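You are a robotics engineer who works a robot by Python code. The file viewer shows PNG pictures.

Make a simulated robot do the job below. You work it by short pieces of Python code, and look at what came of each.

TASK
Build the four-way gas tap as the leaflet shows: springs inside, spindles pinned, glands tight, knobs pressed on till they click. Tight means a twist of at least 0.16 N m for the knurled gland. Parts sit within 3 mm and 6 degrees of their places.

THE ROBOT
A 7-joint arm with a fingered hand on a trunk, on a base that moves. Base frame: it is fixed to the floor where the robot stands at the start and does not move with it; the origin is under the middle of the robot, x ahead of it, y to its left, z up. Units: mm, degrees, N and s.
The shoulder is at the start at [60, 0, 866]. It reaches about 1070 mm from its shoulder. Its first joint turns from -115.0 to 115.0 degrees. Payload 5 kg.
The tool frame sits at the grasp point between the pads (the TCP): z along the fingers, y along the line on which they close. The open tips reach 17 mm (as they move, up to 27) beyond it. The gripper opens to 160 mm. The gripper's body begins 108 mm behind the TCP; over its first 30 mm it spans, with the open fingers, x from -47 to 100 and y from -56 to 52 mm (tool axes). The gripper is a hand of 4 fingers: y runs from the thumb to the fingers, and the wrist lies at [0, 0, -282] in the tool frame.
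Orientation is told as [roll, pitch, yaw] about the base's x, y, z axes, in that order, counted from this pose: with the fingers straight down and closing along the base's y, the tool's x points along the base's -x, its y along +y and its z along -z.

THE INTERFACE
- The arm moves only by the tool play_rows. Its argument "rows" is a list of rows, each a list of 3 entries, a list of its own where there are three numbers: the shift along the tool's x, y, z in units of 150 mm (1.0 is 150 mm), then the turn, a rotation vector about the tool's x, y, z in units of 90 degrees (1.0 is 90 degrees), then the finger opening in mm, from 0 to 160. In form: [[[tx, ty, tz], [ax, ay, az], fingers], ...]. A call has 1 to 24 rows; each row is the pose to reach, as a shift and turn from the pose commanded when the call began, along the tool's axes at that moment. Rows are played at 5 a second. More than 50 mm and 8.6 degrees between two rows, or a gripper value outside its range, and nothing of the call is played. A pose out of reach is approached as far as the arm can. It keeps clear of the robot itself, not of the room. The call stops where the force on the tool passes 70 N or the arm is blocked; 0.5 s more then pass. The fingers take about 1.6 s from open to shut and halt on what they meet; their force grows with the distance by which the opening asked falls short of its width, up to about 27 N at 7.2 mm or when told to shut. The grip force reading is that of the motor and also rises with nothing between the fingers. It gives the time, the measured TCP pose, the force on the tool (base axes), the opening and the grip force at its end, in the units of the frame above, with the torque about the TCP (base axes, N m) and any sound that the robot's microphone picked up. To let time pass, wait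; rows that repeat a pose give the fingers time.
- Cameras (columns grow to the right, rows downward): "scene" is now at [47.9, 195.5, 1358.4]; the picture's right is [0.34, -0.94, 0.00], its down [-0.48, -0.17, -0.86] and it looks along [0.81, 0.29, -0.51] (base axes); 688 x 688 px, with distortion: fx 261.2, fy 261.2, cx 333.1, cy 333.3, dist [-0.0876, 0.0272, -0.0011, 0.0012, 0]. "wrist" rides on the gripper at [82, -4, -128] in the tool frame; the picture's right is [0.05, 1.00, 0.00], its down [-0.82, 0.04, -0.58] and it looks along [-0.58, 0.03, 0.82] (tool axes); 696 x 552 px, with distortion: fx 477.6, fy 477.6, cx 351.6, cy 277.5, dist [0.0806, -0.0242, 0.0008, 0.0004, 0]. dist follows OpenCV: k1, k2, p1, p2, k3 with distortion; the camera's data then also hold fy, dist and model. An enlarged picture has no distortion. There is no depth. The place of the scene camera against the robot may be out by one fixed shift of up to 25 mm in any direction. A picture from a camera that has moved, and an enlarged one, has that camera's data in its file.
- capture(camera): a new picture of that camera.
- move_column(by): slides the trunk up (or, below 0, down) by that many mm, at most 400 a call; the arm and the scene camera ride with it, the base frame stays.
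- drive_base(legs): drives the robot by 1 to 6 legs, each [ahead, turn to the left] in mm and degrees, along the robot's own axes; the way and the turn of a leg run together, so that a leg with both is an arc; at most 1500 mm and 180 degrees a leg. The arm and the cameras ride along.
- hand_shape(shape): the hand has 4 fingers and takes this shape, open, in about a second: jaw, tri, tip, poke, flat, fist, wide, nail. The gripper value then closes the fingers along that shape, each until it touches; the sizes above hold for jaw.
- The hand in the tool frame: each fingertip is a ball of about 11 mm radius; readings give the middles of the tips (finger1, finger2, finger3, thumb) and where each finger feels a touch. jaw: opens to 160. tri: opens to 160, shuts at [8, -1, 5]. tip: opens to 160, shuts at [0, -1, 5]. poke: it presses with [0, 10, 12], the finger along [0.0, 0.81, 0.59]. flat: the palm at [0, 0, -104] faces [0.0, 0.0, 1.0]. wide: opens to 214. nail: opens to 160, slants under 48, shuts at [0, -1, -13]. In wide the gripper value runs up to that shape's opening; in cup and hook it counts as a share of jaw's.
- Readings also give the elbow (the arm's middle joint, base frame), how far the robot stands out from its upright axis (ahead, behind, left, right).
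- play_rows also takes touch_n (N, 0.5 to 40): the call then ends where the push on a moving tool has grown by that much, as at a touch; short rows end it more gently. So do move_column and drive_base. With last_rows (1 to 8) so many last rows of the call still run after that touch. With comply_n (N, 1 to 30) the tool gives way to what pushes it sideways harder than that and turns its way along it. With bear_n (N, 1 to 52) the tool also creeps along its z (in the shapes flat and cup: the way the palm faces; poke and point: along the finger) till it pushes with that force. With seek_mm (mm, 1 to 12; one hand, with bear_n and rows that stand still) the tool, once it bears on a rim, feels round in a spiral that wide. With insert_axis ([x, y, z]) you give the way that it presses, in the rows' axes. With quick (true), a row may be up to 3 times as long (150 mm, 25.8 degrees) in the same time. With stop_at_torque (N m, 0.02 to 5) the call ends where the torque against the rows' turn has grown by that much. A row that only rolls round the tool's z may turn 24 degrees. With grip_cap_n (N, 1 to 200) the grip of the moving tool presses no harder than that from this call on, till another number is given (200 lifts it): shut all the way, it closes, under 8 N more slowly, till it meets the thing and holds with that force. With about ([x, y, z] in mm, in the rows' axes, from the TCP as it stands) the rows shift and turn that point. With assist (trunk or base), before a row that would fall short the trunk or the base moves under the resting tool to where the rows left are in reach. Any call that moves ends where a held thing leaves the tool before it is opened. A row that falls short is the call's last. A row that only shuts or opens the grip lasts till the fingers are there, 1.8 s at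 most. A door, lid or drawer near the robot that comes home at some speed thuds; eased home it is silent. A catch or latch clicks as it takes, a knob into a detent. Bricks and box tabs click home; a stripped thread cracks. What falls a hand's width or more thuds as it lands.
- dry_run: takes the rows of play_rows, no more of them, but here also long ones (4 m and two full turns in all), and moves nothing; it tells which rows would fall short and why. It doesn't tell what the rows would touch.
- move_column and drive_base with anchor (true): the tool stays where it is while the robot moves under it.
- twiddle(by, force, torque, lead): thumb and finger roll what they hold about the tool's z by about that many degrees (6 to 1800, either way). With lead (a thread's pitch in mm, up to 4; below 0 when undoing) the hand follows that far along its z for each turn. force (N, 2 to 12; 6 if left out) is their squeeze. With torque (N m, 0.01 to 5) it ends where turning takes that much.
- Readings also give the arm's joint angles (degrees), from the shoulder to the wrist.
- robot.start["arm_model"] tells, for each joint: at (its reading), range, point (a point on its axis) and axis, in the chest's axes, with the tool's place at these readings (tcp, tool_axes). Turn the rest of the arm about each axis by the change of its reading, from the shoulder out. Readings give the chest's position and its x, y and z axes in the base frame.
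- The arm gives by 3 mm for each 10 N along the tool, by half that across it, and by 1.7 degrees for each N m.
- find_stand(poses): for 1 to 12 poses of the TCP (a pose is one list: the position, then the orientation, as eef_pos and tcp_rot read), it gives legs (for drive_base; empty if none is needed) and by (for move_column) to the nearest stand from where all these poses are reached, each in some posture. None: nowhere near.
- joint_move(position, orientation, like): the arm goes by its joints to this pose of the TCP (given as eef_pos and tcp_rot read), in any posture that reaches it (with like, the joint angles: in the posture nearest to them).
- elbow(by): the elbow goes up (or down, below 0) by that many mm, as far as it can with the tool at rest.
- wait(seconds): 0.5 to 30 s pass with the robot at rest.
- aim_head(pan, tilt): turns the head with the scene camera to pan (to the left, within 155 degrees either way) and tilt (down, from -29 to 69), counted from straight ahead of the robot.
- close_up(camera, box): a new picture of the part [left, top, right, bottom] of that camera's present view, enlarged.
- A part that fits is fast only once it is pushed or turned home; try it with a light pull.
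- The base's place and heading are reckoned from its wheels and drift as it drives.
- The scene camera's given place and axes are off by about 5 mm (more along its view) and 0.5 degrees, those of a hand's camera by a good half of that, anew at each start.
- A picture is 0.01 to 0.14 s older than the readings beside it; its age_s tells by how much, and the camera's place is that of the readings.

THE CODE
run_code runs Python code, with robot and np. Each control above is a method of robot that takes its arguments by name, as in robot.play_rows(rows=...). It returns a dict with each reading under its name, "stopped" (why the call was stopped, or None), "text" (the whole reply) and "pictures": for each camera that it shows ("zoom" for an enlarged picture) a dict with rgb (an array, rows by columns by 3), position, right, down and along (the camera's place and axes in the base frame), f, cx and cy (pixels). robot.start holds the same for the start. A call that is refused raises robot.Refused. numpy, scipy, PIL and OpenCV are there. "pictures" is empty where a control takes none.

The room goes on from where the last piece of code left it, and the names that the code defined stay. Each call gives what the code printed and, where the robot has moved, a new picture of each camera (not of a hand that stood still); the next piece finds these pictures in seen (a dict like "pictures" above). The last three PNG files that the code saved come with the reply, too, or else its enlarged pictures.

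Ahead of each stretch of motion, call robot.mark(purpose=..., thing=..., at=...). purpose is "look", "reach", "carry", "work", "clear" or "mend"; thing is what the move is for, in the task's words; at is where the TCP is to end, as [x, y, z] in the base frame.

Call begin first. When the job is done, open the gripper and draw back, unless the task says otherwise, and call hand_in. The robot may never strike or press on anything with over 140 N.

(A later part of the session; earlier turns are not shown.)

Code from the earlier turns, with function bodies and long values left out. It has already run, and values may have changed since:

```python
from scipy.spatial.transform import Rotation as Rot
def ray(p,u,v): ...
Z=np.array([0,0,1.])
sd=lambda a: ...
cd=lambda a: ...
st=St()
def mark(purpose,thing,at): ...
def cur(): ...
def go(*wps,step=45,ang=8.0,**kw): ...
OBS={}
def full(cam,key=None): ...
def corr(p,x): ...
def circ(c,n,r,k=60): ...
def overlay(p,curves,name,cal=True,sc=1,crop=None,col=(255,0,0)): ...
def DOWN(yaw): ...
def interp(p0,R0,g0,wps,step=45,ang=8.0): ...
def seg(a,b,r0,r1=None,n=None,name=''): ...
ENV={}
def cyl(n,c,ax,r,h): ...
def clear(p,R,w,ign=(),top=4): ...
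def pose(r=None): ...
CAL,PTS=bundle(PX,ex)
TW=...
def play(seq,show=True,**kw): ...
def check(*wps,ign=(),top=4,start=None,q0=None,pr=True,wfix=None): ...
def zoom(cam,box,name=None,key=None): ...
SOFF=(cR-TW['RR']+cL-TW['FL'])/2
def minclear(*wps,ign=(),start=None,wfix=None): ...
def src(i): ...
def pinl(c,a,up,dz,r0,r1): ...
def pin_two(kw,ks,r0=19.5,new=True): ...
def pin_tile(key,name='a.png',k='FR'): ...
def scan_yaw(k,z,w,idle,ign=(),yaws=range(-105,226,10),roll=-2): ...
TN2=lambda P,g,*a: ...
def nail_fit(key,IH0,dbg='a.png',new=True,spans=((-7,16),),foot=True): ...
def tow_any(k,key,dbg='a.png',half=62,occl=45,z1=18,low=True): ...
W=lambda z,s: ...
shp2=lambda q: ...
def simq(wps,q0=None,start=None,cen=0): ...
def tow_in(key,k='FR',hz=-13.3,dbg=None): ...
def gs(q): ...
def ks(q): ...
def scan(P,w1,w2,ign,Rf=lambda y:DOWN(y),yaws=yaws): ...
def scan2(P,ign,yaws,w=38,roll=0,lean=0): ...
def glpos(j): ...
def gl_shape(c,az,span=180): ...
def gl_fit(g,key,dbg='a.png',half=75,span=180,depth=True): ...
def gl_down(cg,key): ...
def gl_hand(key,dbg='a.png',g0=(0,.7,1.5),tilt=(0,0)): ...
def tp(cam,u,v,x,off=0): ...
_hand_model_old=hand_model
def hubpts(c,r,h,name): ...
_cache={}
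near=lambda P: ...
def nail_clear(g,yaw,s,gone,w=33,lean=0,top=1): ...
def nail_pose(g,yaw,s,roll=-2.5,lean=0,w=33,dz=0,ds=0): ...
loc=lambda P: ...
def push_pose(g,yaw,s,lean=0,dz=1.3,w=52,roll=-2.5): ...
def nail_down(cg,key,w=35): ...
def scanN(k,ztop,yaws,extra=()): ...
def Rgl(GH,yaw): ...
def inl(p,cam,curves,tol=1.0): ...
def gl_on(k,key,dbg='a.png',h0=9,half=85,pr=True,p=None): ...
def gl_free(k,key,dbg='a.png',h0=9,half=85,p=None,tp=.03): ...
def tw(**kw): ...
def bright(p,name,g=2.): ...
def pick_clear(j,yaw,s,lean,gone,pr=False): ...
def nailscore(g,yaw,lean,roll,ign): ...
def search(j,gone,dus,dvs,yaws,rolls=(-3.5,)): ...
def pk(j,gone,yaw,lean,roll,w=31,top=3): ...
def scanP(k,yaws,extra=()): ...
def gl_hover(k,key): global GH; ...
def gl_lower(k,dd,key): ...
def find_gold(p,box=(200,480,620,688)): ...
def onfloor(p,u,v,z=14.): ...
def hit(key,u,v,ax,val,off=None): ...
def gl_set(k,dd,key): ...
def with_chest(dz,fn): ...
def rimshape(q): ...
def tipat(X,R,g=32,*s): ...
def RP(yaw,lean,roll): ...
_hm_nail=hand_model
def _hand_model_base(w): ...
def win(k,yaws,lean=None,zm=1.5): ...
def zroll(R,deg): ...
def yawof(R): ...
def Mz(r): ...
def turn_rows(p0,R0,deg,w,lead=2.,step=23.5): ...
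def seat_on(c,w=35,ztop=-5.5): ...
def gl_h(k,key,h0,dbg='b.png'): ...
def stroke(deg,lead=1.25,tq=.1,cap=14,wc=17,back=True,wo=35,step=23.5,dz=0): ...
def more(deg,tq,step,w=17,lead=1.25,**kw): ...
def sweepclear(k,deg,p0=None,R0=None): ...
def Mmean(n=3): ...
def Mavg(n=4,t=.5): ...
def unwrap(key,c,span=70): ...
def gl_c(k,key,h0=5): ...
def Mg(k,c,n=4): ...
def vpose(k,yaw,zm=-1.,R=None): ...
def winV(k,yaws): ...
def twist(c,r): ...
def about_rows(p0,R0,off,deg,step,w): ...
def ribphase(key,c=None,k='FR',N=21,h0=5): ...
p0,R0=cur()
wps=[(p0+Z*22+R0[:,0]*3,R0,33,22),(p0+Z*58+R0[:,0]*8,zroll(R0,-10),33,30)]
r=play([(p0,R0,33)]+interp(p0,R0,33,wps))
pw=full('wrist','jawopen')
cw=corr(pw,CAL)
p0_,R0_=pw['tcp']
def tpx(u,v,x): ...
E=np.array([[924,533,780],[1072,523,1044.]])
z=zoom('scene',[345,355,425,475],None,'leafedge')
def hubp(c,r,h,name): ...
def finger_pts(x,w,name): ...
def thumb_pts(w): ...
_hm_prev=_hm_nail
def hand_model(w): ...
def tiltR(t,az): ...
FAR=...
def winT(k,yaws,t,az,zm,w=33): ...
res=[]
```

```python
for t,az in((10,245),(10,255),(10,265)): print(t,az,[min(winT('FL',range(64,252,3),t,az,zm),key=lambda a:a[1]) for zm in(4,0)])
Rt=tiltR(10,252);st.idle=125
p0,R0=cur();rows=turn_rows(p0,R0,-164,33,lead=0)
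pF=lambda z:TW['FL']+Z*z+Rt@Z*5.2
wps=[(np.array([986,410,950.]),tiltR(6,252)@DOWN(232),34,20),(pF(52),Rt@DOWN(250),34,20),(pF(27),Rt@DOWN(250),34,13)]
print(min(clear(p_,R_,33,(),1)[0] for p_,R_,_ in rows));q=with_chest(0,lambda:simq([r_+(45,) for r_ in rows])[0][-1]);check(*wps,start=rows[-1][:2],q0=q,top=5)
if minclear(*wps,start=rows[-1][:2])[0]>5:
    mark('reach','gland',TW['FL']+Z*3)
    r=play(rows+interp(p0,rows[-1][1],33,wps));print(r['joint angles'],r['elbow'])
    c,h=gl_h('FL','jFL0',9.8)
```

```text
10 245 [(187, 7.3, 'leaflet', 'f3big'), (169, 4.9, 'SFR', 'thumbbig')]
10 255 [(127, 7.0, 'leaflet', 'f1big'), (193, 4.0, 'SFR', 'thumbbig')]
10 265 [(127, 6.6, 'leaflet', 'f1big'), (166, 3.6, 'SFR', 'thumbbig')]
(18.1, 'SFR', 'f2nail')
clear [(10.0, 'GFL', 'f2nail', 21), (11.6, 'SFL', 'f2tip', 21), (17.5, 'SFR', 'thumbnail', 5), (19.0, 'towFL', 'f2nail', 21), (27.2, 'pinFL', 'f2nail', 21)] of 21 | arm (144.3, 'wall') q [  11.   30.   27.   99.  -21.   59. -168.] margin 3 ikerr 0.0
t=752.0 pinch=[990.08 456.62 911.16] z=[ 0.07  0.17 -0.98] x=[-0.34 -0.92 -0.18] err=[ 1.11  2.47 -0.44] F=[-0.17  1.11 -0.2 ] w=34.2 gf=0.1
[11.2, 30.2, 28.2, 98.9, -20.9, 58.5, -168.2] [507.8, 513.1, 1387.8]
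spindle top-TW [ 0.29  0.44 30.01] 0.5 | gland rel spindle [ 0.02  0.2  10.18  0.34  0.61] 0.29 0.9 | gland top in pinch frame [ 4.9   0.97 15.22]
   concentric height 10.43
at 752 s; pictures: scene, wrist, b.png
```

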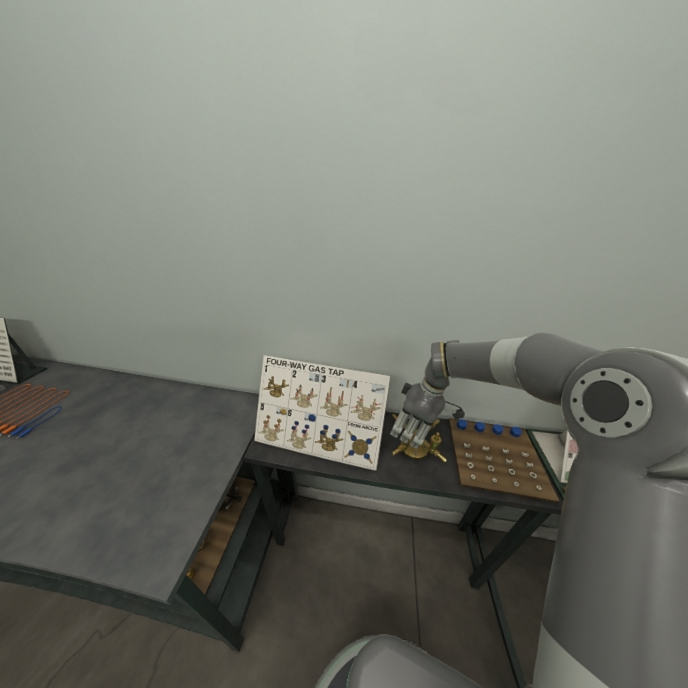

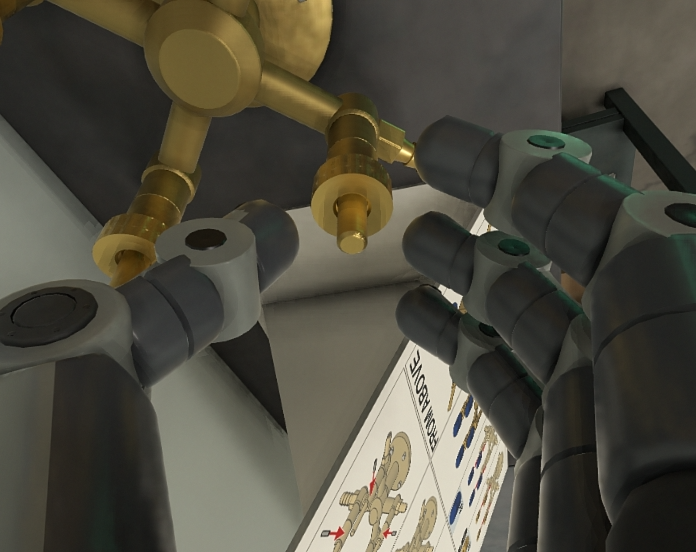

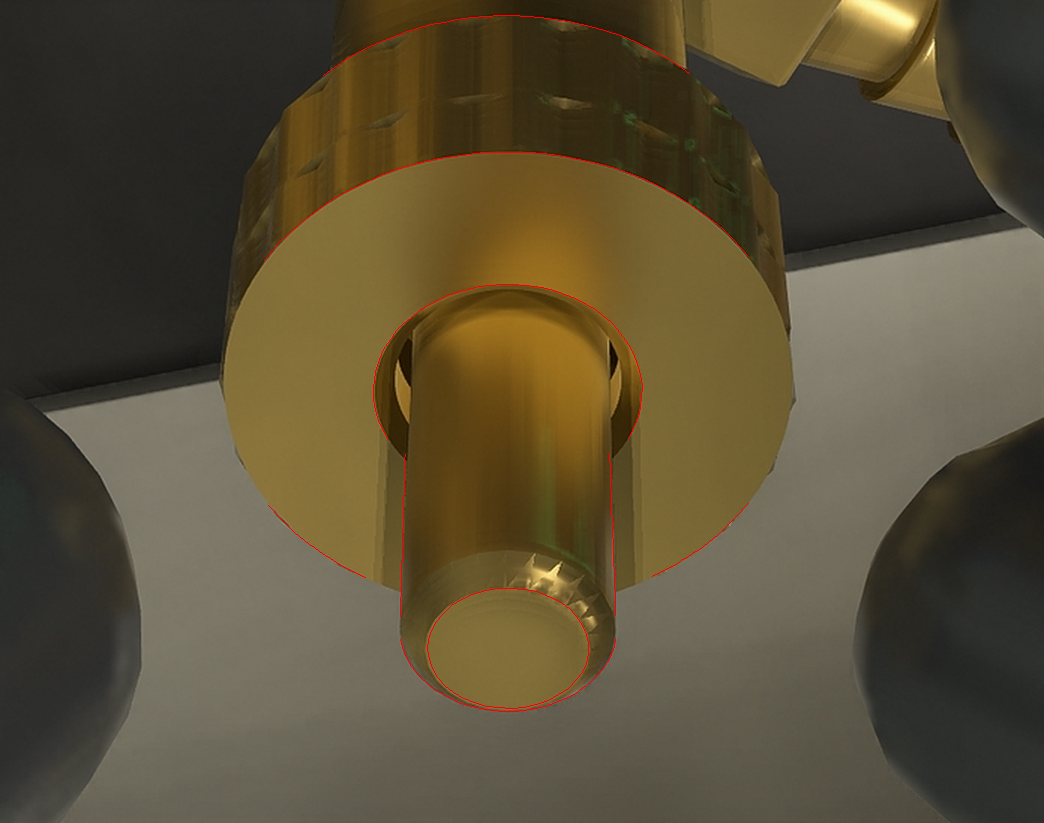

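```python
r=go((pF(14),Rt@DOWN(246),34,10),(pF(4.4),Rt@DOWN(243),34,6),touch_n=4)
c,h=gl_h('FL','jFL1',10);print(ribphase('jFL1',c,N=20))
print(sweepclear('FL',177))
mark('work','gland',TW['FL']+Z*2)
lf0=zoom('scene',[250,345,400,480],None,'lf0')
r,done=stroke(177,step=12,wo=34);print(r['joint angles'])
if not r['stopped']: c,h=gl_h('FL','jFL2',h-.6);print(ribphase('jFL2',c,N=20))
lf1=zoom('scene',[250,345,400,480],None,'lf1')
def leafmoved(a='lf0',b='lf1'):
    import cv2
    A,B=[OBS[k]['rgb'].astype(np.float32).mean(2)[120:520,60:520] for k in(a,b)];return np.round(cv2.phaseCorrelate(A,B)[0],2)
print('leaflet shift px',leafmoved())
```

```text
t=753.4 pinch=[988.84 455.67 888.63] z=[ 0.08  0.17 -0.98] x=[-0.45 -0.87 -0.18] err=[-0.12  1.6  -0.36] F=[0.22 0.03 0.3 ] w=34.2 gf=0.1
spindle top-TW [-0.12  0.47 29.89] 0.58 | gland rel spindle [ 0.2   0.54  9.63  0.16 -0.04] 0.22 0.73 | gland top in pinch frame [-0.61  0.31 -5.98]
   concentric height 10.25
(np.float64(8.0), np.float64(0.47))
[(8.9, 'leaflet', 'f3big'), (6.9, 'leaflet', 'f1big')]
t=757.9 grip (23.3, 14.0, 0.01) -> (21.4, 14.5, 0.02) turned 177 F=[-3.1, -1.2, 1.0] stop=None sound=None
[11.5, 32.2, 28.8, 100.0, -21.9, 55.1, -159.5]
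spindle top-TW [-0.53  0.31 29.58] 0.62 | gland rel spindle [ 0.26  0.73  8.81  0.25 -0.02] 0.21 0.73 | gland top in pinch frame [ 0.2   0.04 -6.08]
   concentric height 9.66
(np.float64(11.3), np.float64(0.44))
leaflet shift px [0.05 0.24]
at 761 s; pictures: scene, wrist, b.png
```

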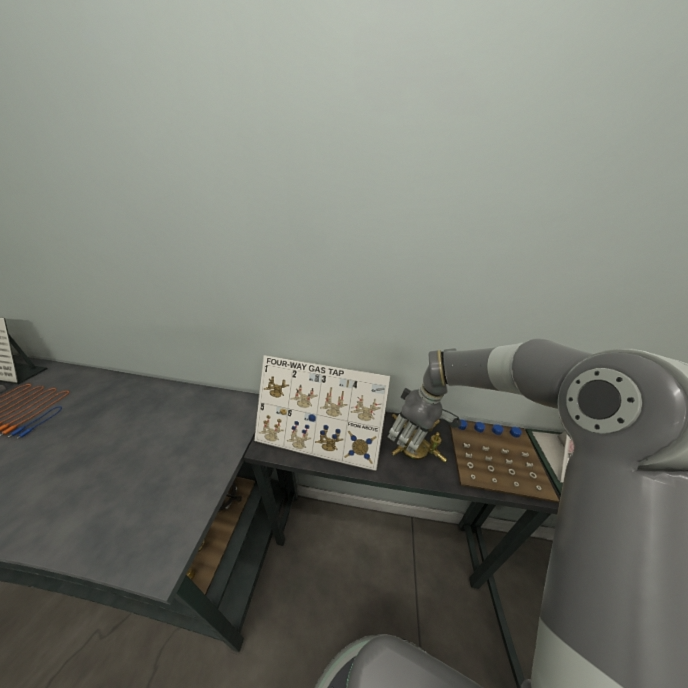

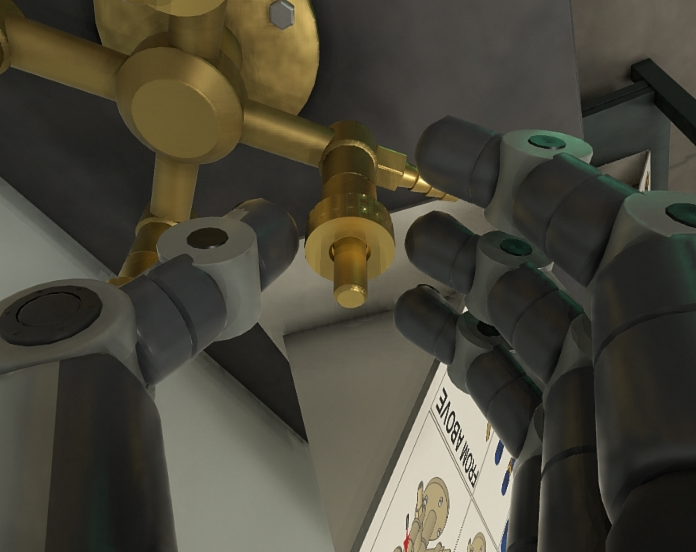

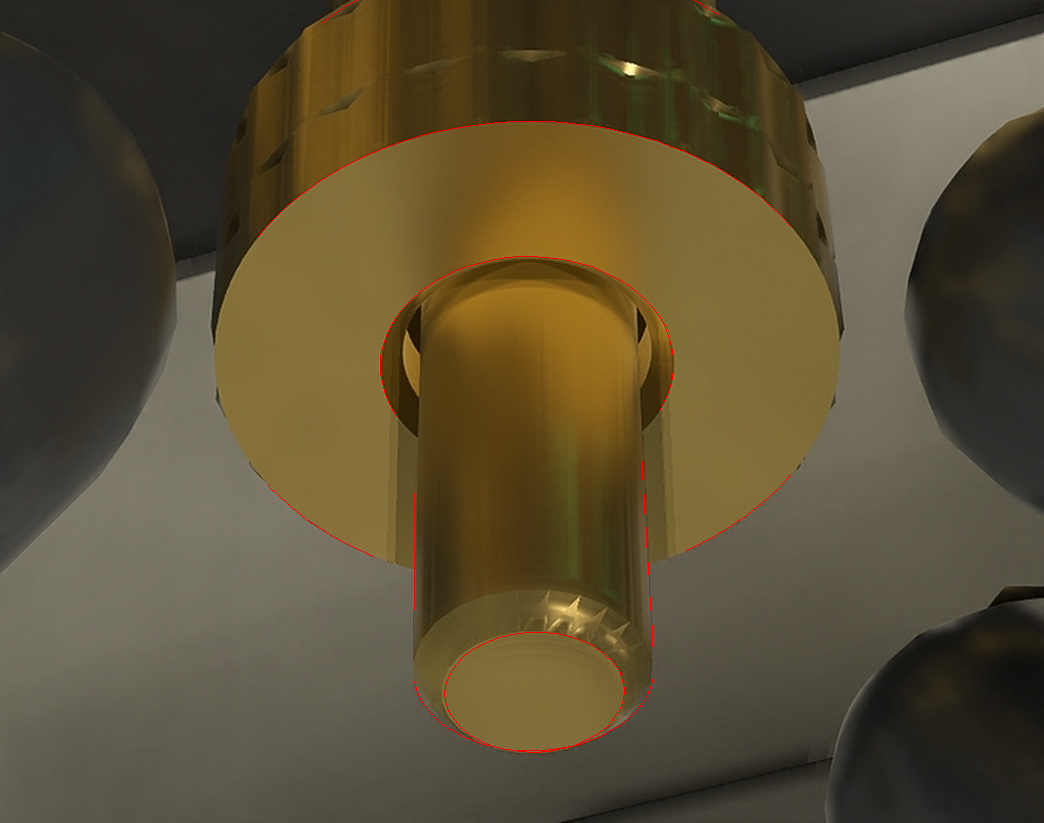

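```python
import io,contextlib
def look(k,key,h0):
    with contextlib.redirect_stdout(io.StringIO()): c,h=gl_h(k,key,h0)
    ph,qual=ribphase(key,c,N=20);p,R=pose();return c,h,ph,qual,R.T@(c-p)
def rundown(k,deg,n,h,ph,wo=34,tq=.08):
    for i in range(n):
        R0=cur()[1];r,done=stroke(deg,tq=tq,back=False)
        c,h2,ph2,qual,ct=look(k,f'j{k}e{i}',h-.5);slip=(ph2-ph+done+9)%18-9
        print(f'   end: h {h2:.2f} phase {ph2} ({qual}) slip mod 18 {slip:.1f} gland in tool {ct}')
        if r['stopped'] or (abs(slip)>4.5 and h<6.6): return r,done,h2,ph2
        p1,R1=cur();r=play([(p1,R1,wo)]+turn_rows(p1,R1,-deg,wo,lead=0),grip_cap_n=25,show=False)
        c,h,ph,qual,ct=look(k,f'j{k}s{i}',h-.5);print(f'   start: h {h:.2f} phase {ph} ({qual}) gland in tool {ct} F {r["force"]} {r["stopped"]}')
        if r['stopped']: break
    return r,None,h,ph
r,done,h,ph=rundown('FL',177,5,9.66,11.3)
zoom('scene',[250,345,400,480],None,'lf1');print('leaflet shift px',leafmoved(),r['joint angles'])
```

```text
t=764.2 grip (20.7, 14.1, 0.03) -> (20.2, 12.3, 0.03) turned 177 F=[-2.3, -1.6, 0.3] stop=None sound=None
   end: h 7.91 phase 17.1 (0.3) slip mod 18 2.5 gland in tool [ 2.21  0.99 -0.74]
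   start: h 9.09 phase 17.2 (0.5) gland in tool [-0.15  0.74 -0.81] F [-0.1, 0.5, 0.8] None
t=770.6 grip (23.4, 13.8, 0.03) -> (21.5, 13.9, 0.0) turned 177 F=[-2.2, -0.7, 1.3] stop=None sound=None
   end: h 7.42 phase 6.0 (0.41) slip mod 18 3.6 gland in tool [ 1.3   1.37 -0.51]
   start: h 8.44 phase 5.9 (0.49) gland in tool [ 0.49  0.39 -1.34] F [0.8, 0.3, -0.3] None
t=776.7 grip (24.9, 13.6, 0.01) -> (21.6, 14.2, 0.05) turned 177 F=[-4.3, -3.1, 0.4] stop=None sound=None
   end: h 6.74 phase 10.0 (0.42) slip mod 18 1.3 gland in tool [ 2.    1.21 -0.96]
   start: h 7.90 phase 10.3 (0.48) gland in tool [ 0.82  0.06 -1.08] F [-0.7, 0.4, -0.9] None
t=784.0 grip (23.0, 13.8, 0.04) -> (20.9, 13.4, -0.01) turned 177 F=[-2.0, -1.4, -0.2] stop=None sound=None
   end: h 6.15 phase 1.9 (0.36) slip mod 18 6.6 gland in tool [ 1.19  1.72 -0.65]
   start: h 7.14 phase 1.4 (0.52) gland in tool [ 0.67 -0.57 -0.53] F [0.0, 0.7, 0.1] None
t=790.5 grip (21.8, 14.2, 0.02) -> (21.1, 14.2, 0.03) turned 177 F=[-2.0, -2.1, -0.3] stop=None sound=None
   end: h 5.49 phase 5.3 (0.42) slip mod 18 1.2 gland in tool [ 1.56  1.39 -0.82]
   start: h 6.50 phase 5.3 (0.5) gland in tool [ 0.21  0.29 -0.8 ] F [0.2, -0.1, 0.1] None
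leaflet shift px [-0.21 -0.01] [11.7, 32.8, 29.2, 99.7, -22.9, 55.4, -158.9]
at 794 s; pictures: scene, wrist, b.png
```

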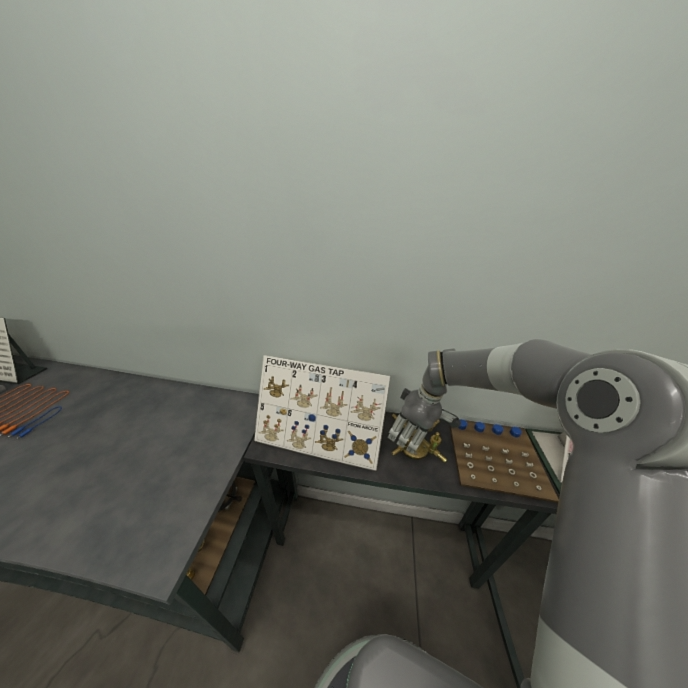

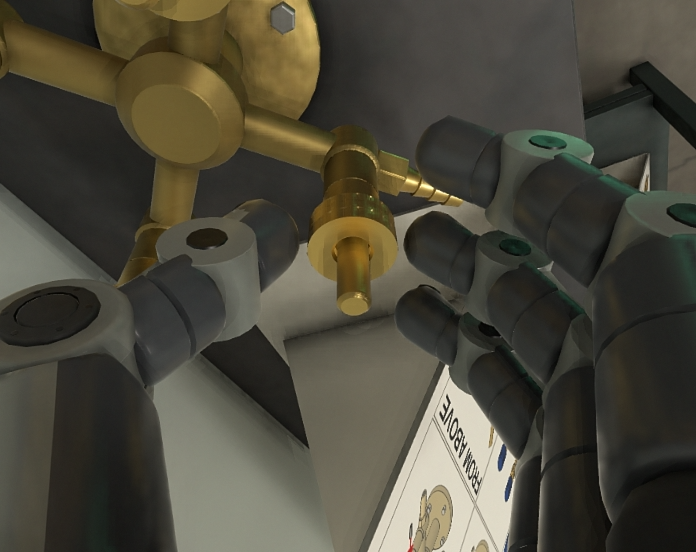

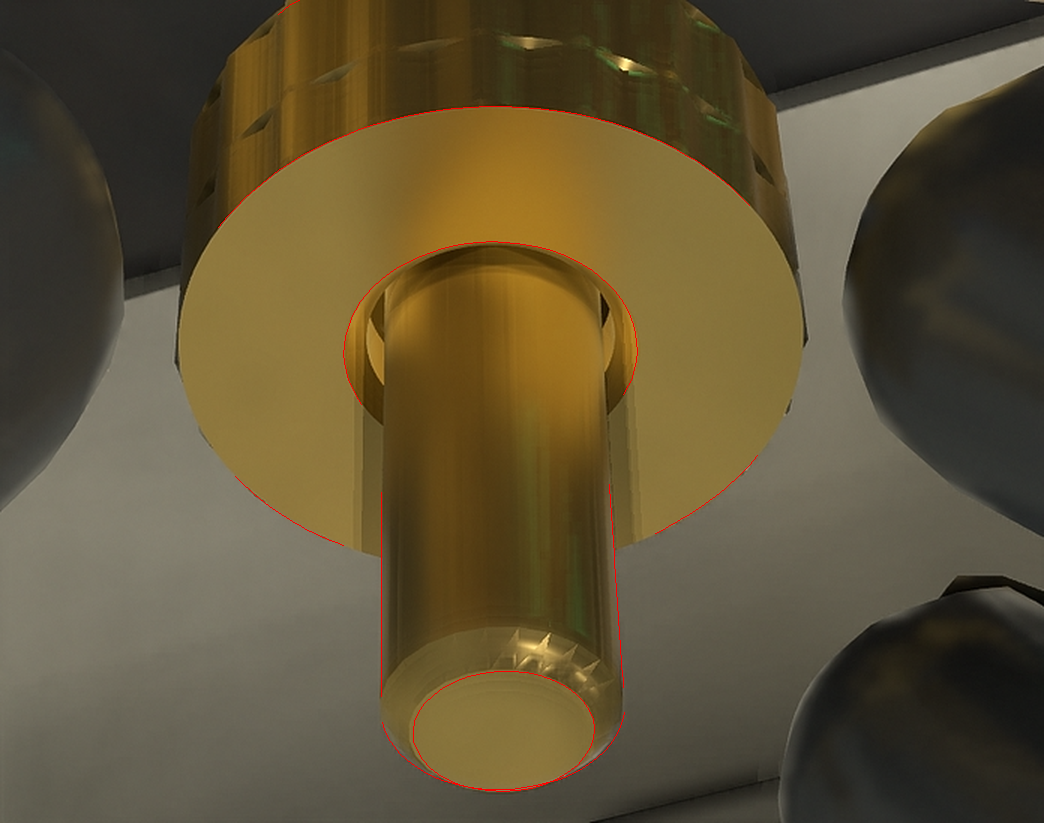

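```python
def rundown(k,deg,n,h,ph,wo=34,tq=.07,hs=5.0):
    for i in range(n):
        r,done=stroke(deg,tq=tq,back=False)
        c,h2,ph2,qual,ct=look(k,f'j{k}e{i}',h-.5);slip=(ph2-ph+done+9)%18-9
        print(f'   end: h {h2:.2f} phase {ph2} ({qual}) slip mod 18 {slip:.1f} gland in tool {ct}')
        if r['stopped'] or h2<hs: return r,done,h2,ph2
        p1,R1=cur();r=play([(p1,R1,wo)]+turn_rows(p1,R1,-deg,wo,lead=0),grip_cap_n=25,show=False)
        c,h,ph,qual,ct=look(k,f'j{k}s{i}',h-.5);print(f'   start: h {h:.2f} phase {ph} ({qual}) gland in tool {ct} F {r["force"]} {r["stopped"]}')
        if r['stopped']: break
    return r,None,h,ph
r,done,h,ph=rundown('FL',177,2,h,ph,hs=4.62);print(r['moment'],yawof(pose()[1]))
```

```text
t=796.5 grip (24.1, 14.1, 0.0) -> (21.5, 14.2, 0.05) turned 177 F=[-3.2, -0.9, 0.1] stop=None sound=None
   end: h 4.92 phase 15.1 (0.31) slip mod 18 6.6 gland in tool [ 1.02  1.6  -0.73]
   start: h 6.00 phase 15.6 (0.51) gland in tool [ 1.22  0.06 -1.41] F [0.2, 0.1, 0.4] None
t=802.6 grip (25.2, 14.0, -0.02) -> (21.2, 13.6, 0.02) turned 177 F=[-2.3, -2.0, 0.2] stop=None sound=None
   end: h 4.28 phase 2.4 (0.39) slip mod 18 1.7 gland in tool [ 1.58  1.49 -0.46]
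[-0.07, -0.08, 0.02] 65.99843744638306
at 803 s; pictures: scene, wrist, b.png
```

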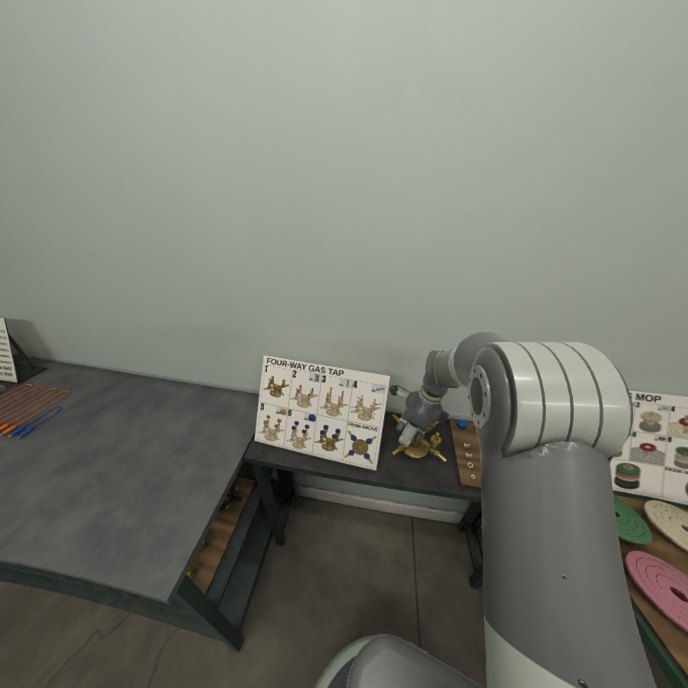

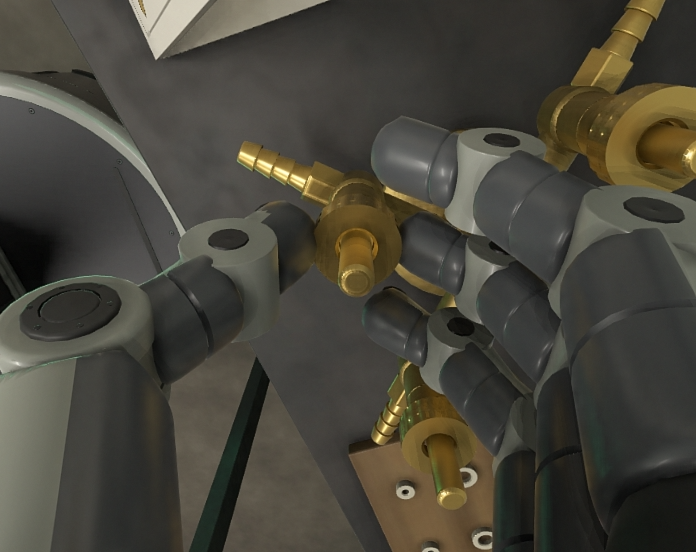

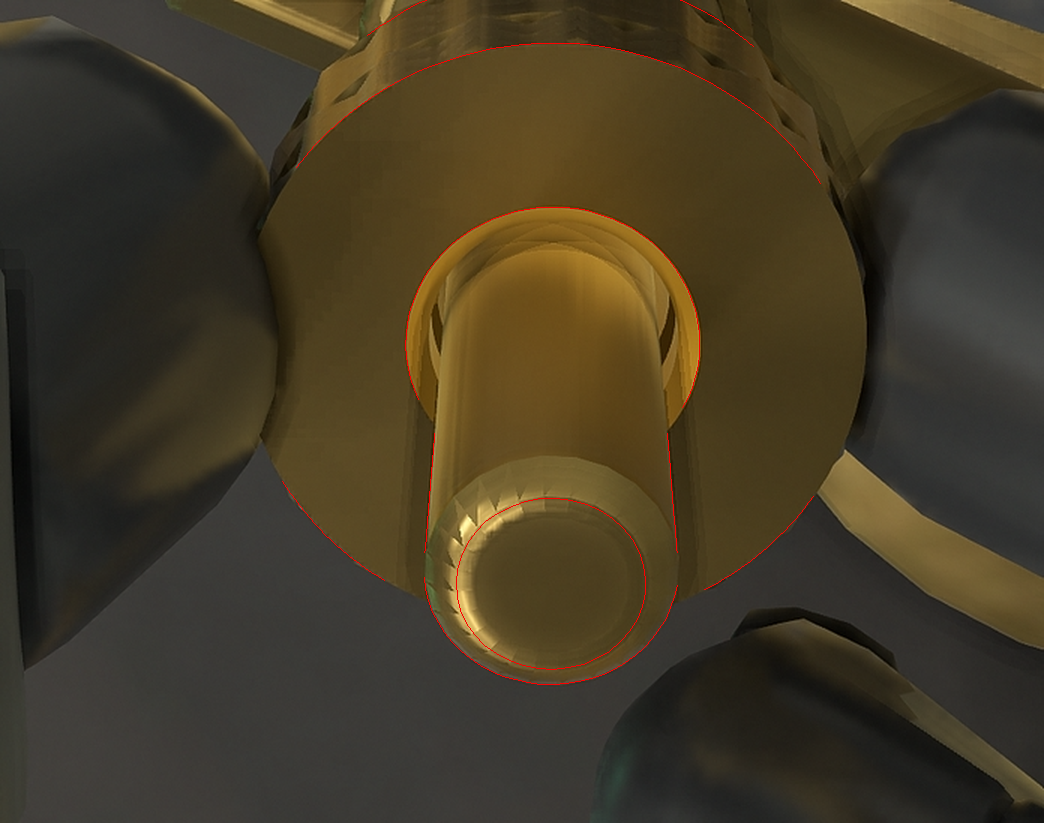

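```python
def back(deg,wo=34):
    p1,R1=cur();return play([(p1,R1,wo)]+turn_rows(p1,R1,-deg,wo,lead=0),grip_cap_n=25,show=False)
r=back(177);c,h,ph,qual,ct=look('FL','jFLs9',5.3);print(h,ph,ct,sweepclear('FL',177))
r,done=stroke(177,tq=.07,step=14,back=False,lead=.6)
c,h2,ph2,qual,ct=look('FL','jFLe9',4.3);print(h2,ph2,(ph2-ph+done+9)%18-9,ct,r['moment'])
```

```text
5.4035802250684615 2.1 [ 0.96 -0.39 -1.35] [(5.9, 'SFR', 'thumbbig'), (3.8, 'SFR', 'thumbbig')]
t=810.0 grip (23.0, 13.7, 0.01) -> (22.1, 13.9, 0.09) turned 177 F=[-2.5, 3.5, 1.7] stop=None sound=None
4.302327771514782 7.7 2.2444134835779153 [-2.    2.18 -1.89] [0.0, 0.0, 0.09]
at 810 s; pictures: scene, wrist, b.png
```

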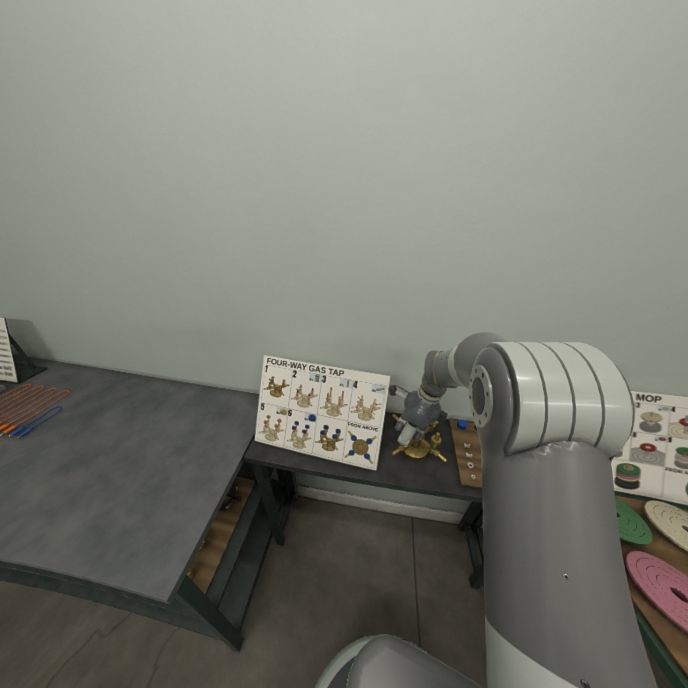

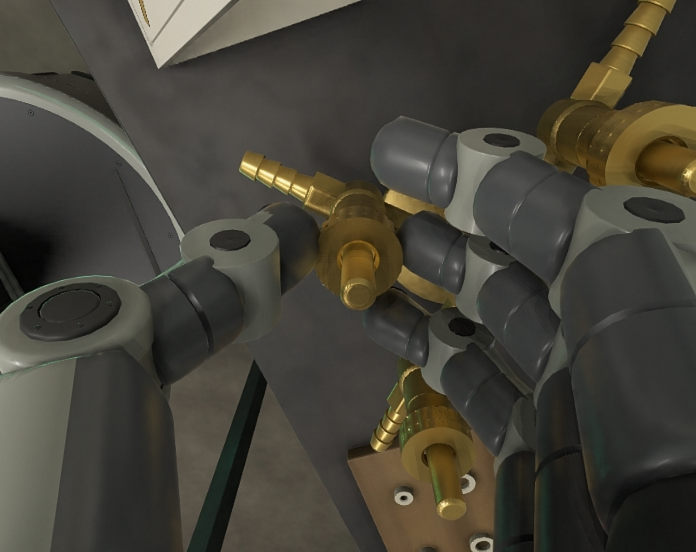

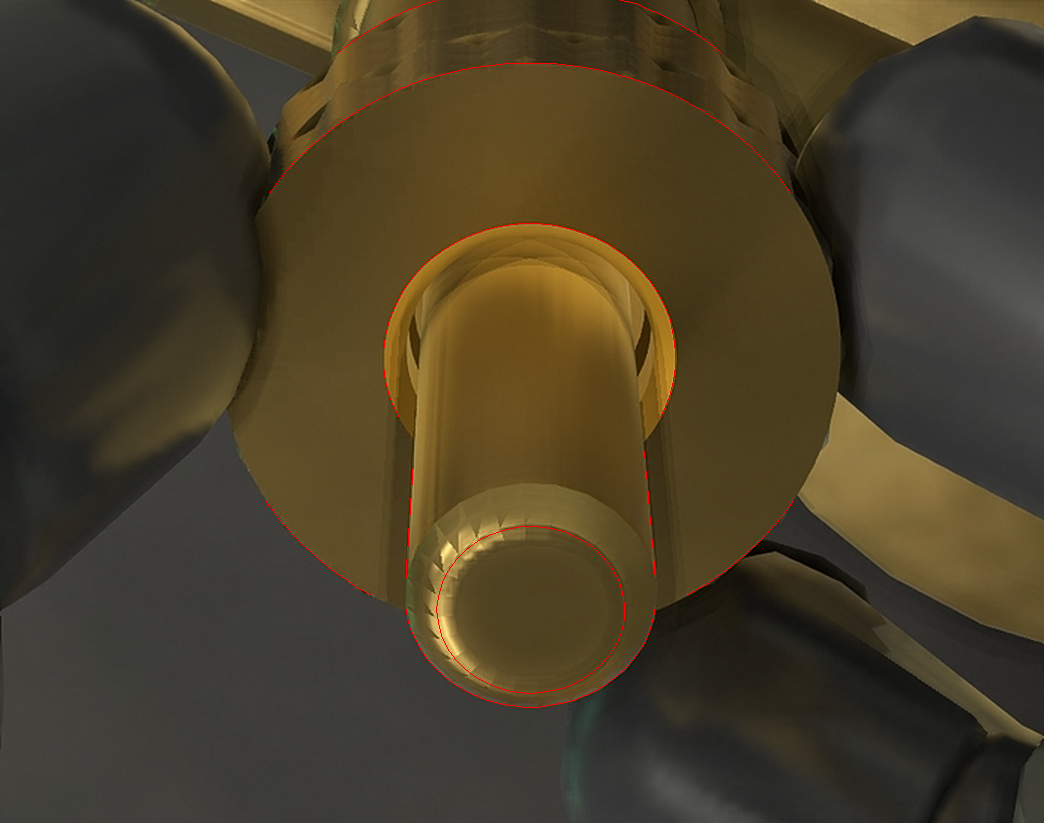

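```python
cyl('GFL',TW['FL']-Z*7.1,Z,14.5,12)
old=ENV['GRR'];cyl('GRR',TW['RR']-Z*7.1,Z,14.5,12);res=[]
for t in(9,11,13):
    for az in(240,255,270,285):
        o=[min(winT('RL',range(44,246,4),t,az,zm),key=lambda a:a[1]) for zm in(5,-1)];res.append((min(o[0][1],o[1][1]),t,az,o))
for r_ in sorted(res,reverse=True)[:4]: print(r_)
ENV['GRR']=old
st.idle=125;p0,R0=cur()
wps=[(p0+Z*22,R0,34,22),(p0+[2,-10,52],tiltR(8,252)@DOWN(78),34,30),(np.array([1030,405,948.]),DOWN(120),34,30)]
rows=[(p0,R0,34)]+interp(p0,R0,34,wps);rows+=turn_rows(rows[-1][0],rows[-1][1],-94,34,lead=0)
pR=lambda z:TW['RR']+Z*(z+5.2)
w2=[(pR(52),DOWN(238),34,20),(pR(27),DOWN(243),34,13)]
rows+=interp(rows[-1][0],rows[-1][1],34,w2)
print(min(clear(p_,R_,34,('GFL',),1)[0] for p_,R_,_ in rows),simq([r_+(45,) for r_ in rows])[0][-1])
```

```text
(-13.8, 13, 270, [(92, -12.1, 'leaflet', 'cam'), (88, -13.8, 'leaflet', 'cam')])
(-14.1, 13, 285, [(96, -12.8, 'leaflet', 'cam'), (96, -14.1, 'leaflet', 'cam')])
(-15.1, 13, 255, [(84, -13.3, 'leaflet', 'cam'), (84, -15.1, 'leaflet', 'cam')])
(-17.9, 13, 240, [(80, -16.7, 'leaflet', 'cam'), (80, -17.9, 'leaflet', 'cam')])
(6.5, 'towFL', 'f2tip') [   4.42   42.53   18.3    74.56  -35.11   76.72 -168.57]
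at 810 s; pictures: none, as the robot has not moved
```

```python
rows=[(p0,R0,34)]+interp(p0,R0,34,wps);rows+=turn_rows(rows[-1][0],rows[-1][1],-94,34,lead=0)
rows+=interp(rows[-1][0],rows[-1][1],34,[(pR(52),DOWN(236),34,20),(pR(27),DOWN(240),34,13)])
mark('reach','gland',TW['RR']+Z*3)
r=play(rows,grip_cap_n=25);print(r['joint angles'],r['elbow'])
c,h=gl_h('RR','jRR0',9.8);print(c-TW['RR'])
if not r['stopped']:
    r=go((pR(14),DOWN(240),34,10),(pR(4.4),DOWN(240),34,6),touch_n=4)
    c,h,ph,qual,ct=look('RR','jRR1',10);print(h,ph,ct,sweepclear('RR',196))
```

```text
t=816.1 pinch=[1076.11  367.32  912.75] z=[ 0.02 -0.01 -1.  ] x=[-0.5  -0.87 -0.  ] err=[-0.4   1.02  1.15] F=[-0.16  0.47  0.3 ] w=34.6 gf=0.1
[5.0, 42.7, 19.4, 74.4, -35.9, 76.8, -164.9] [568.4, 534.3, 1330.9]
spindle top-TW [ 0.63  0.52 30.03] 0.51 | gland rel spindle [-0.77  0.33 10.81  0.57  0.48] 0.24 0.95 | gland top in pinch frame [ 0.06  0.7  16.79]
   concentric height 10.7
[-0.14  0.85 11.34]
t=817.4 pinch=[1076.38  367.32  889.67] z=[ 0.02 -0.01 -1.  ] x=[-0.5  -0.86 -0.  ] err=[-0.14  1.02  0.67] F=[0.  0.  0.3] w=34.6 gf=0.0
10.434902649949239 3.1 [ 0.95 -0.47 -0.7 ] [(10.1, 'GRL', 'f1hub'), (6.9, 'GRL', 'f3hub')]
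at 817 s; pictures: scene, wrist, b.png
```

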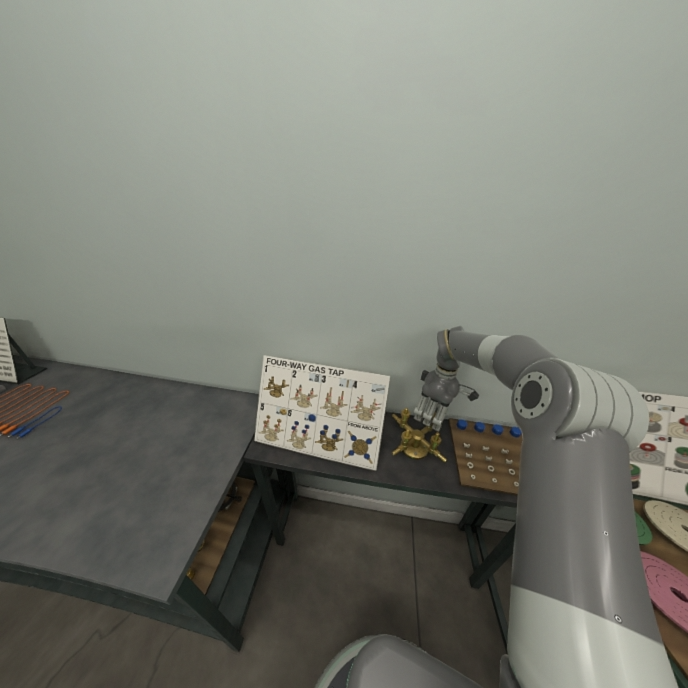

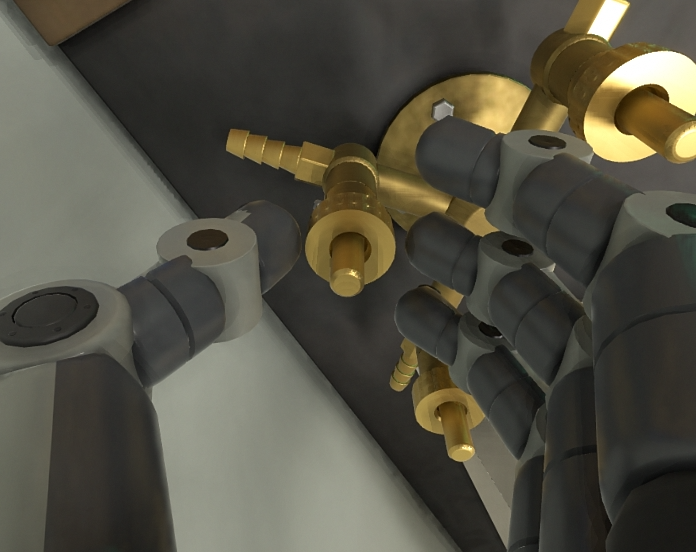

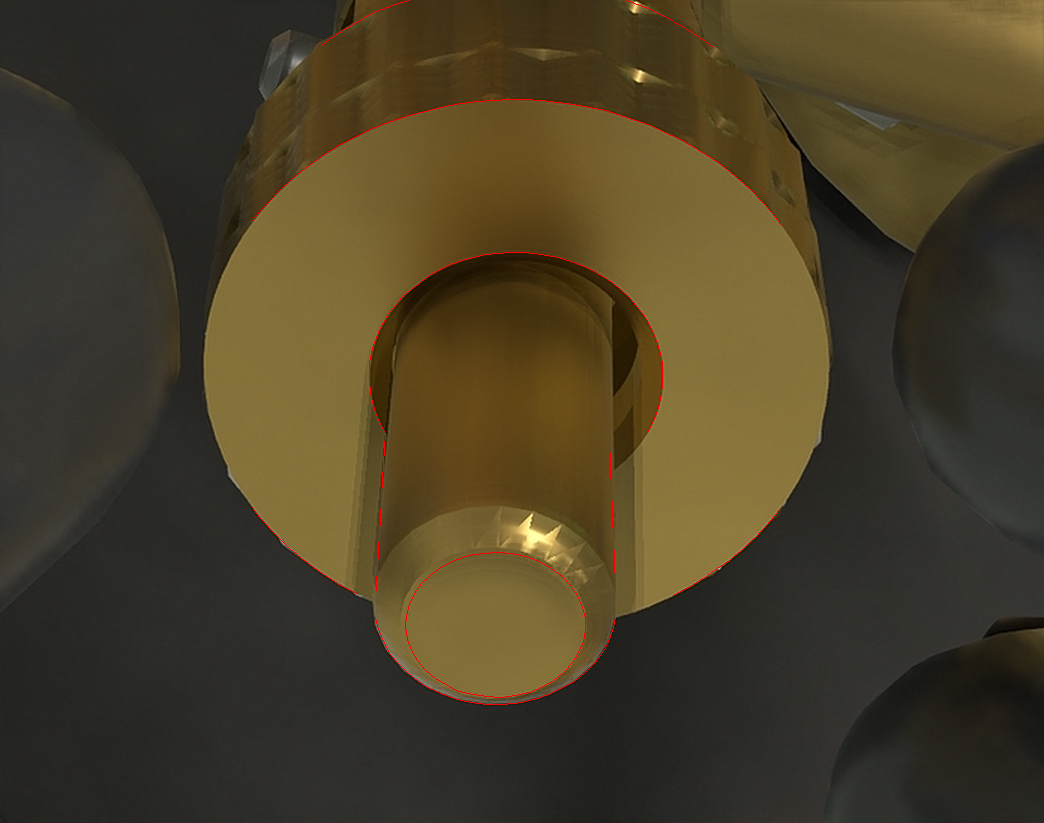

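```python
mark('work','gland',TW['RR']+Z*2)
def rundown(k,deg,n,h,ph,wo=34,tq=.08,hs=4.85):
    he=None
    for i in range(n):
        r,done=stroke(deg,tq=tq,back=False)
        c,h2,ph2,qual,ct=look(k,f'j{k}e{i}',h-.5);slip=(ph2-ph+done+9)%18-9
        print(f'   end: h {h2:.2f} mean {(h2+h-deg/288)/2:.2f} phase {ph2} ({qual}) slip mod 18 {slip:.1f} gland in tool {ct}')
        if r['stopped'] or (he is not None and he-h2<deg/288*.45 and h2<6.2): return r,done,h2,ph2
        he=h2;r=back(deg,wo)
        c,h,ph,qual,ct=look(k,f'j{k}s{i}',h-.5);print(f'   start: h {h:.2f} phase {ph} ({qual}) gland in tool {ct} F {r["force"]} {r["stopped"]}')
        if r['stopped'] or (h+he)/2-deg/288<hs: break
    return r,None,h,ph
r,done,h,ph=rundown('RR',188,8,h,ph);print(r['joint angles'])
```

```text
t=821.0 grip (22.8, 13.7, 0.02) -> (20.0, 10.2, 0.07) turned 188 F=[-1.8, 0.3, -0.2] stop=None sound=None
   end: h 8.33 mean 9.06 phase 17.1 (0.15) slip mod 18 4.4 gland in tool [ 0.35  1.38 -0.04]
   start: h 10.35 phase 15.2 (0.53) gland in tool [ 0.26 -0.6  -0.63] F [0.3, 0.1, 1.3] None
t=827.1 grip (24.7, 13.7, 0.01) -> (22.7, 13.9, 0.05) turned 188 F=[-3.4, -1.1, 0.3] stop=None sound=None
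   end: h 7.56 mean 8.63 phase 16.7 (0.08) slip mod 18 -8.5 gland in tool [-0.05  2.12 -0.96]
   start: h 9.66 phase 11.9 (0.5) gland in tool [ 0.19  0.03 -0.75] F [-0.2, -0.2, -0.1] None
t=833.3 grip (22.5, 13.4, 0.05) -> (21.9, 14.4, 0.01) turned 188 F=[-3.4, 0.0, -0.7] stop=None sound=None
   end: h 6.84 mean 7.93 phase 7.1 (0.15) slip mod 18 3.3 gland in tool [-0.45  2.15 -0.99]
   start: h 9.24 phase 4.5 (0.53) gland in tool [ 0.96 -0.52 -0.56] F [-0.6, 0.2, 0.0] None
t=839.8 grip (21.8, 13.6, -0.01) -> (19.4, 11.2, 0.02) turned 188 F=[-2.9, -0.8, 2.0] stop=None sound=None
   end: h 6.31 mean 7.45 phase 16.5 (0.03) slip mod 18 2.1 gland in tool [ 0.44  2.06 -1.  ]
   start: h 8.40 phase 17.1 (0.54) gland in tool [ 0.61 -0.08 -0.53] F [0.1, 0.0, -0.5] None
t=846.3 grip (21.3, 14.3, 0.01) -> (20.6, 13.5, 0.01) turned 188 F=[-3.3, 1.2, 1.0] stop=None sound=None
   end: h 5.66 mean 6.70 phase 13.0 (0.21) slip mod 18 3.9 gland in tool [ 0.3   2.48 -1.15]
   start: h 8.03 phase 14.0 (0.55) gland in tool [ 0.09 -0.11 -1.45] F [-0.2, 0.7, -1.1] None
t=852.4 grip (24.1, 14.5, 0.01) -> (21.3, 14.0, 0.04) turned 188 F=[-4.4, 0.4, -0.8] stop=None sound=None
   end: h 5.06 mean 6.22 phase 6.5 (0.41) slip mod 18 0.4 gland in tool [ 0.    2.4  -1.36]
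   start: h 7.44 phase 5.9 (0.53) gland in tool [ 0.33 -0.28 -1.25] F [-0.3, -0.1, -0.1] None
t=858.2 grip (25.4, 13.9, 0.03) -> (21.6, 13.6, 0.0) turned 188 F=[-3.4, -1.5, -0.5] stop=None sound=None
   end: h 4.44 mean 5.62 phase 1.3 (0.36) slip mod 18 3.3 gland in tool [-0.2   1.78 -1.38]
   start: h 6.63 phase 0.8 (0.52) gland in tool [ 0.29 -0.06 -1.78] F [0.1, 0.0, 0.2] None
t=864.3 grip (26.3, 13.9, -0.02) -> (22.6, 14.3, 0.16) turned 188 F=[-1.9, 3.6, 0.6] stop=None sound=None
   end: h 3.85 mean 4.91 phase 5.4 (0.37) slip mod 18 -5.3 gland in tool [-2.79  2.36 -1.69]
   start: h 6.10 phase 4.5 (0.52) gland in tool [ 0.85 -0.01 -1.98] F [0.1, -0.3, 0.0] None
[5.8, 44.8, 20.5, 75.9, -36.3, 72.8, -162.7]
at 867 s; pictures: scene, wrist, b.png
```

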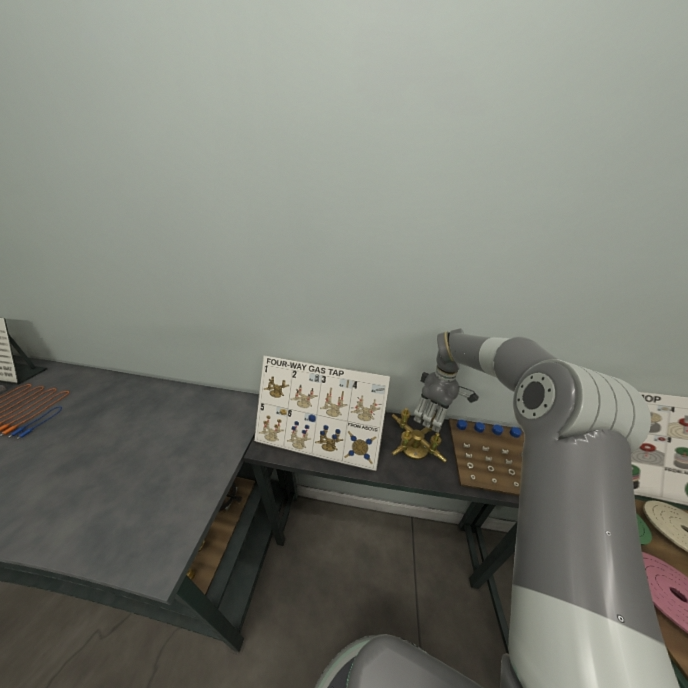

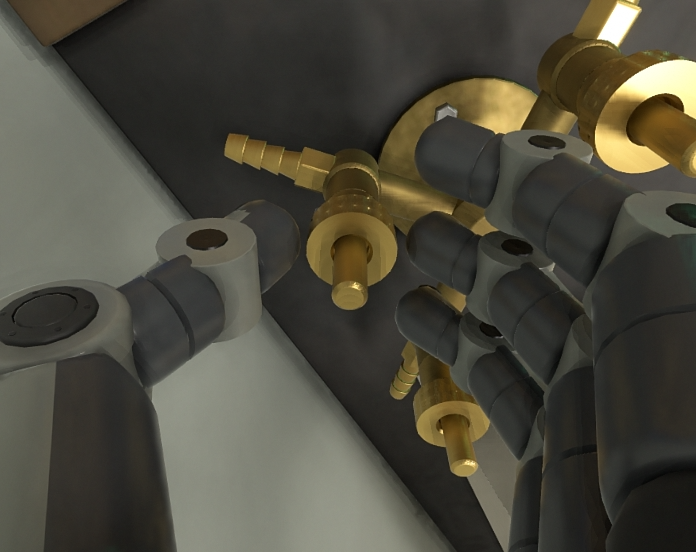

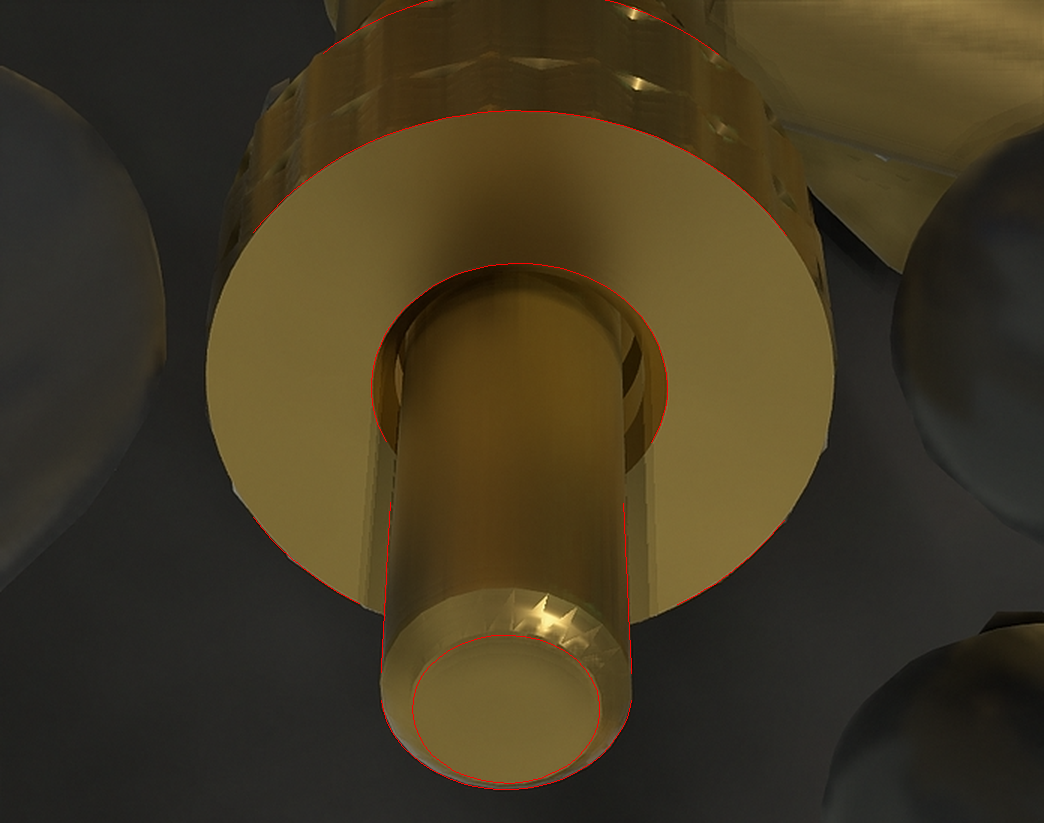

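```python
c,h,ph,qual,ct=look('RR','jRRt0',5.5);cV=c.copy()
p0,R0=cur();r=play([(p0,R0,8)],grip_cap_n=200,show=False);print(r['fingertips'],twist(cV,r))
r,done=more(24,.2,3,w=8,lead=0);print(twist(cV,r))
c,h2,ph2,qual,ct=look('RR','jRRt1',5.5);print(ph,ph2,qual,ct);Mg('RR',c,2)
```

```text
[[30.0, 9.6, 2.0], [0.6, 24.2, 7.5], [-30.0, 10.1, 1.4], [-0.4, -20.5, 2.8]] (np.float64(0.06117428023371401), array([-1.94, -8.17,  0.14]))
t=870.6 w,gf,M (20.3, 26.9, [0.02, 0.03, 0.18]) turned 23.4 F=[9.3, -0.8, 0.3] stop=None sound=None touch=[None, [1.2, 17.0, 7.2], None, [0.8, -11.9, 3.5]]
(np.float64(0.18533003798465456), array([-4.76, -8.03, -0.25]))
4.6 0.3 0.51 [ 2.04  2.92 -1.63]
Mz [0.19 0.14] about gland 0.166 F tool [-6.23 -8.21  0.12]
at 872 s; pictures: scene, wrist, b.png
```

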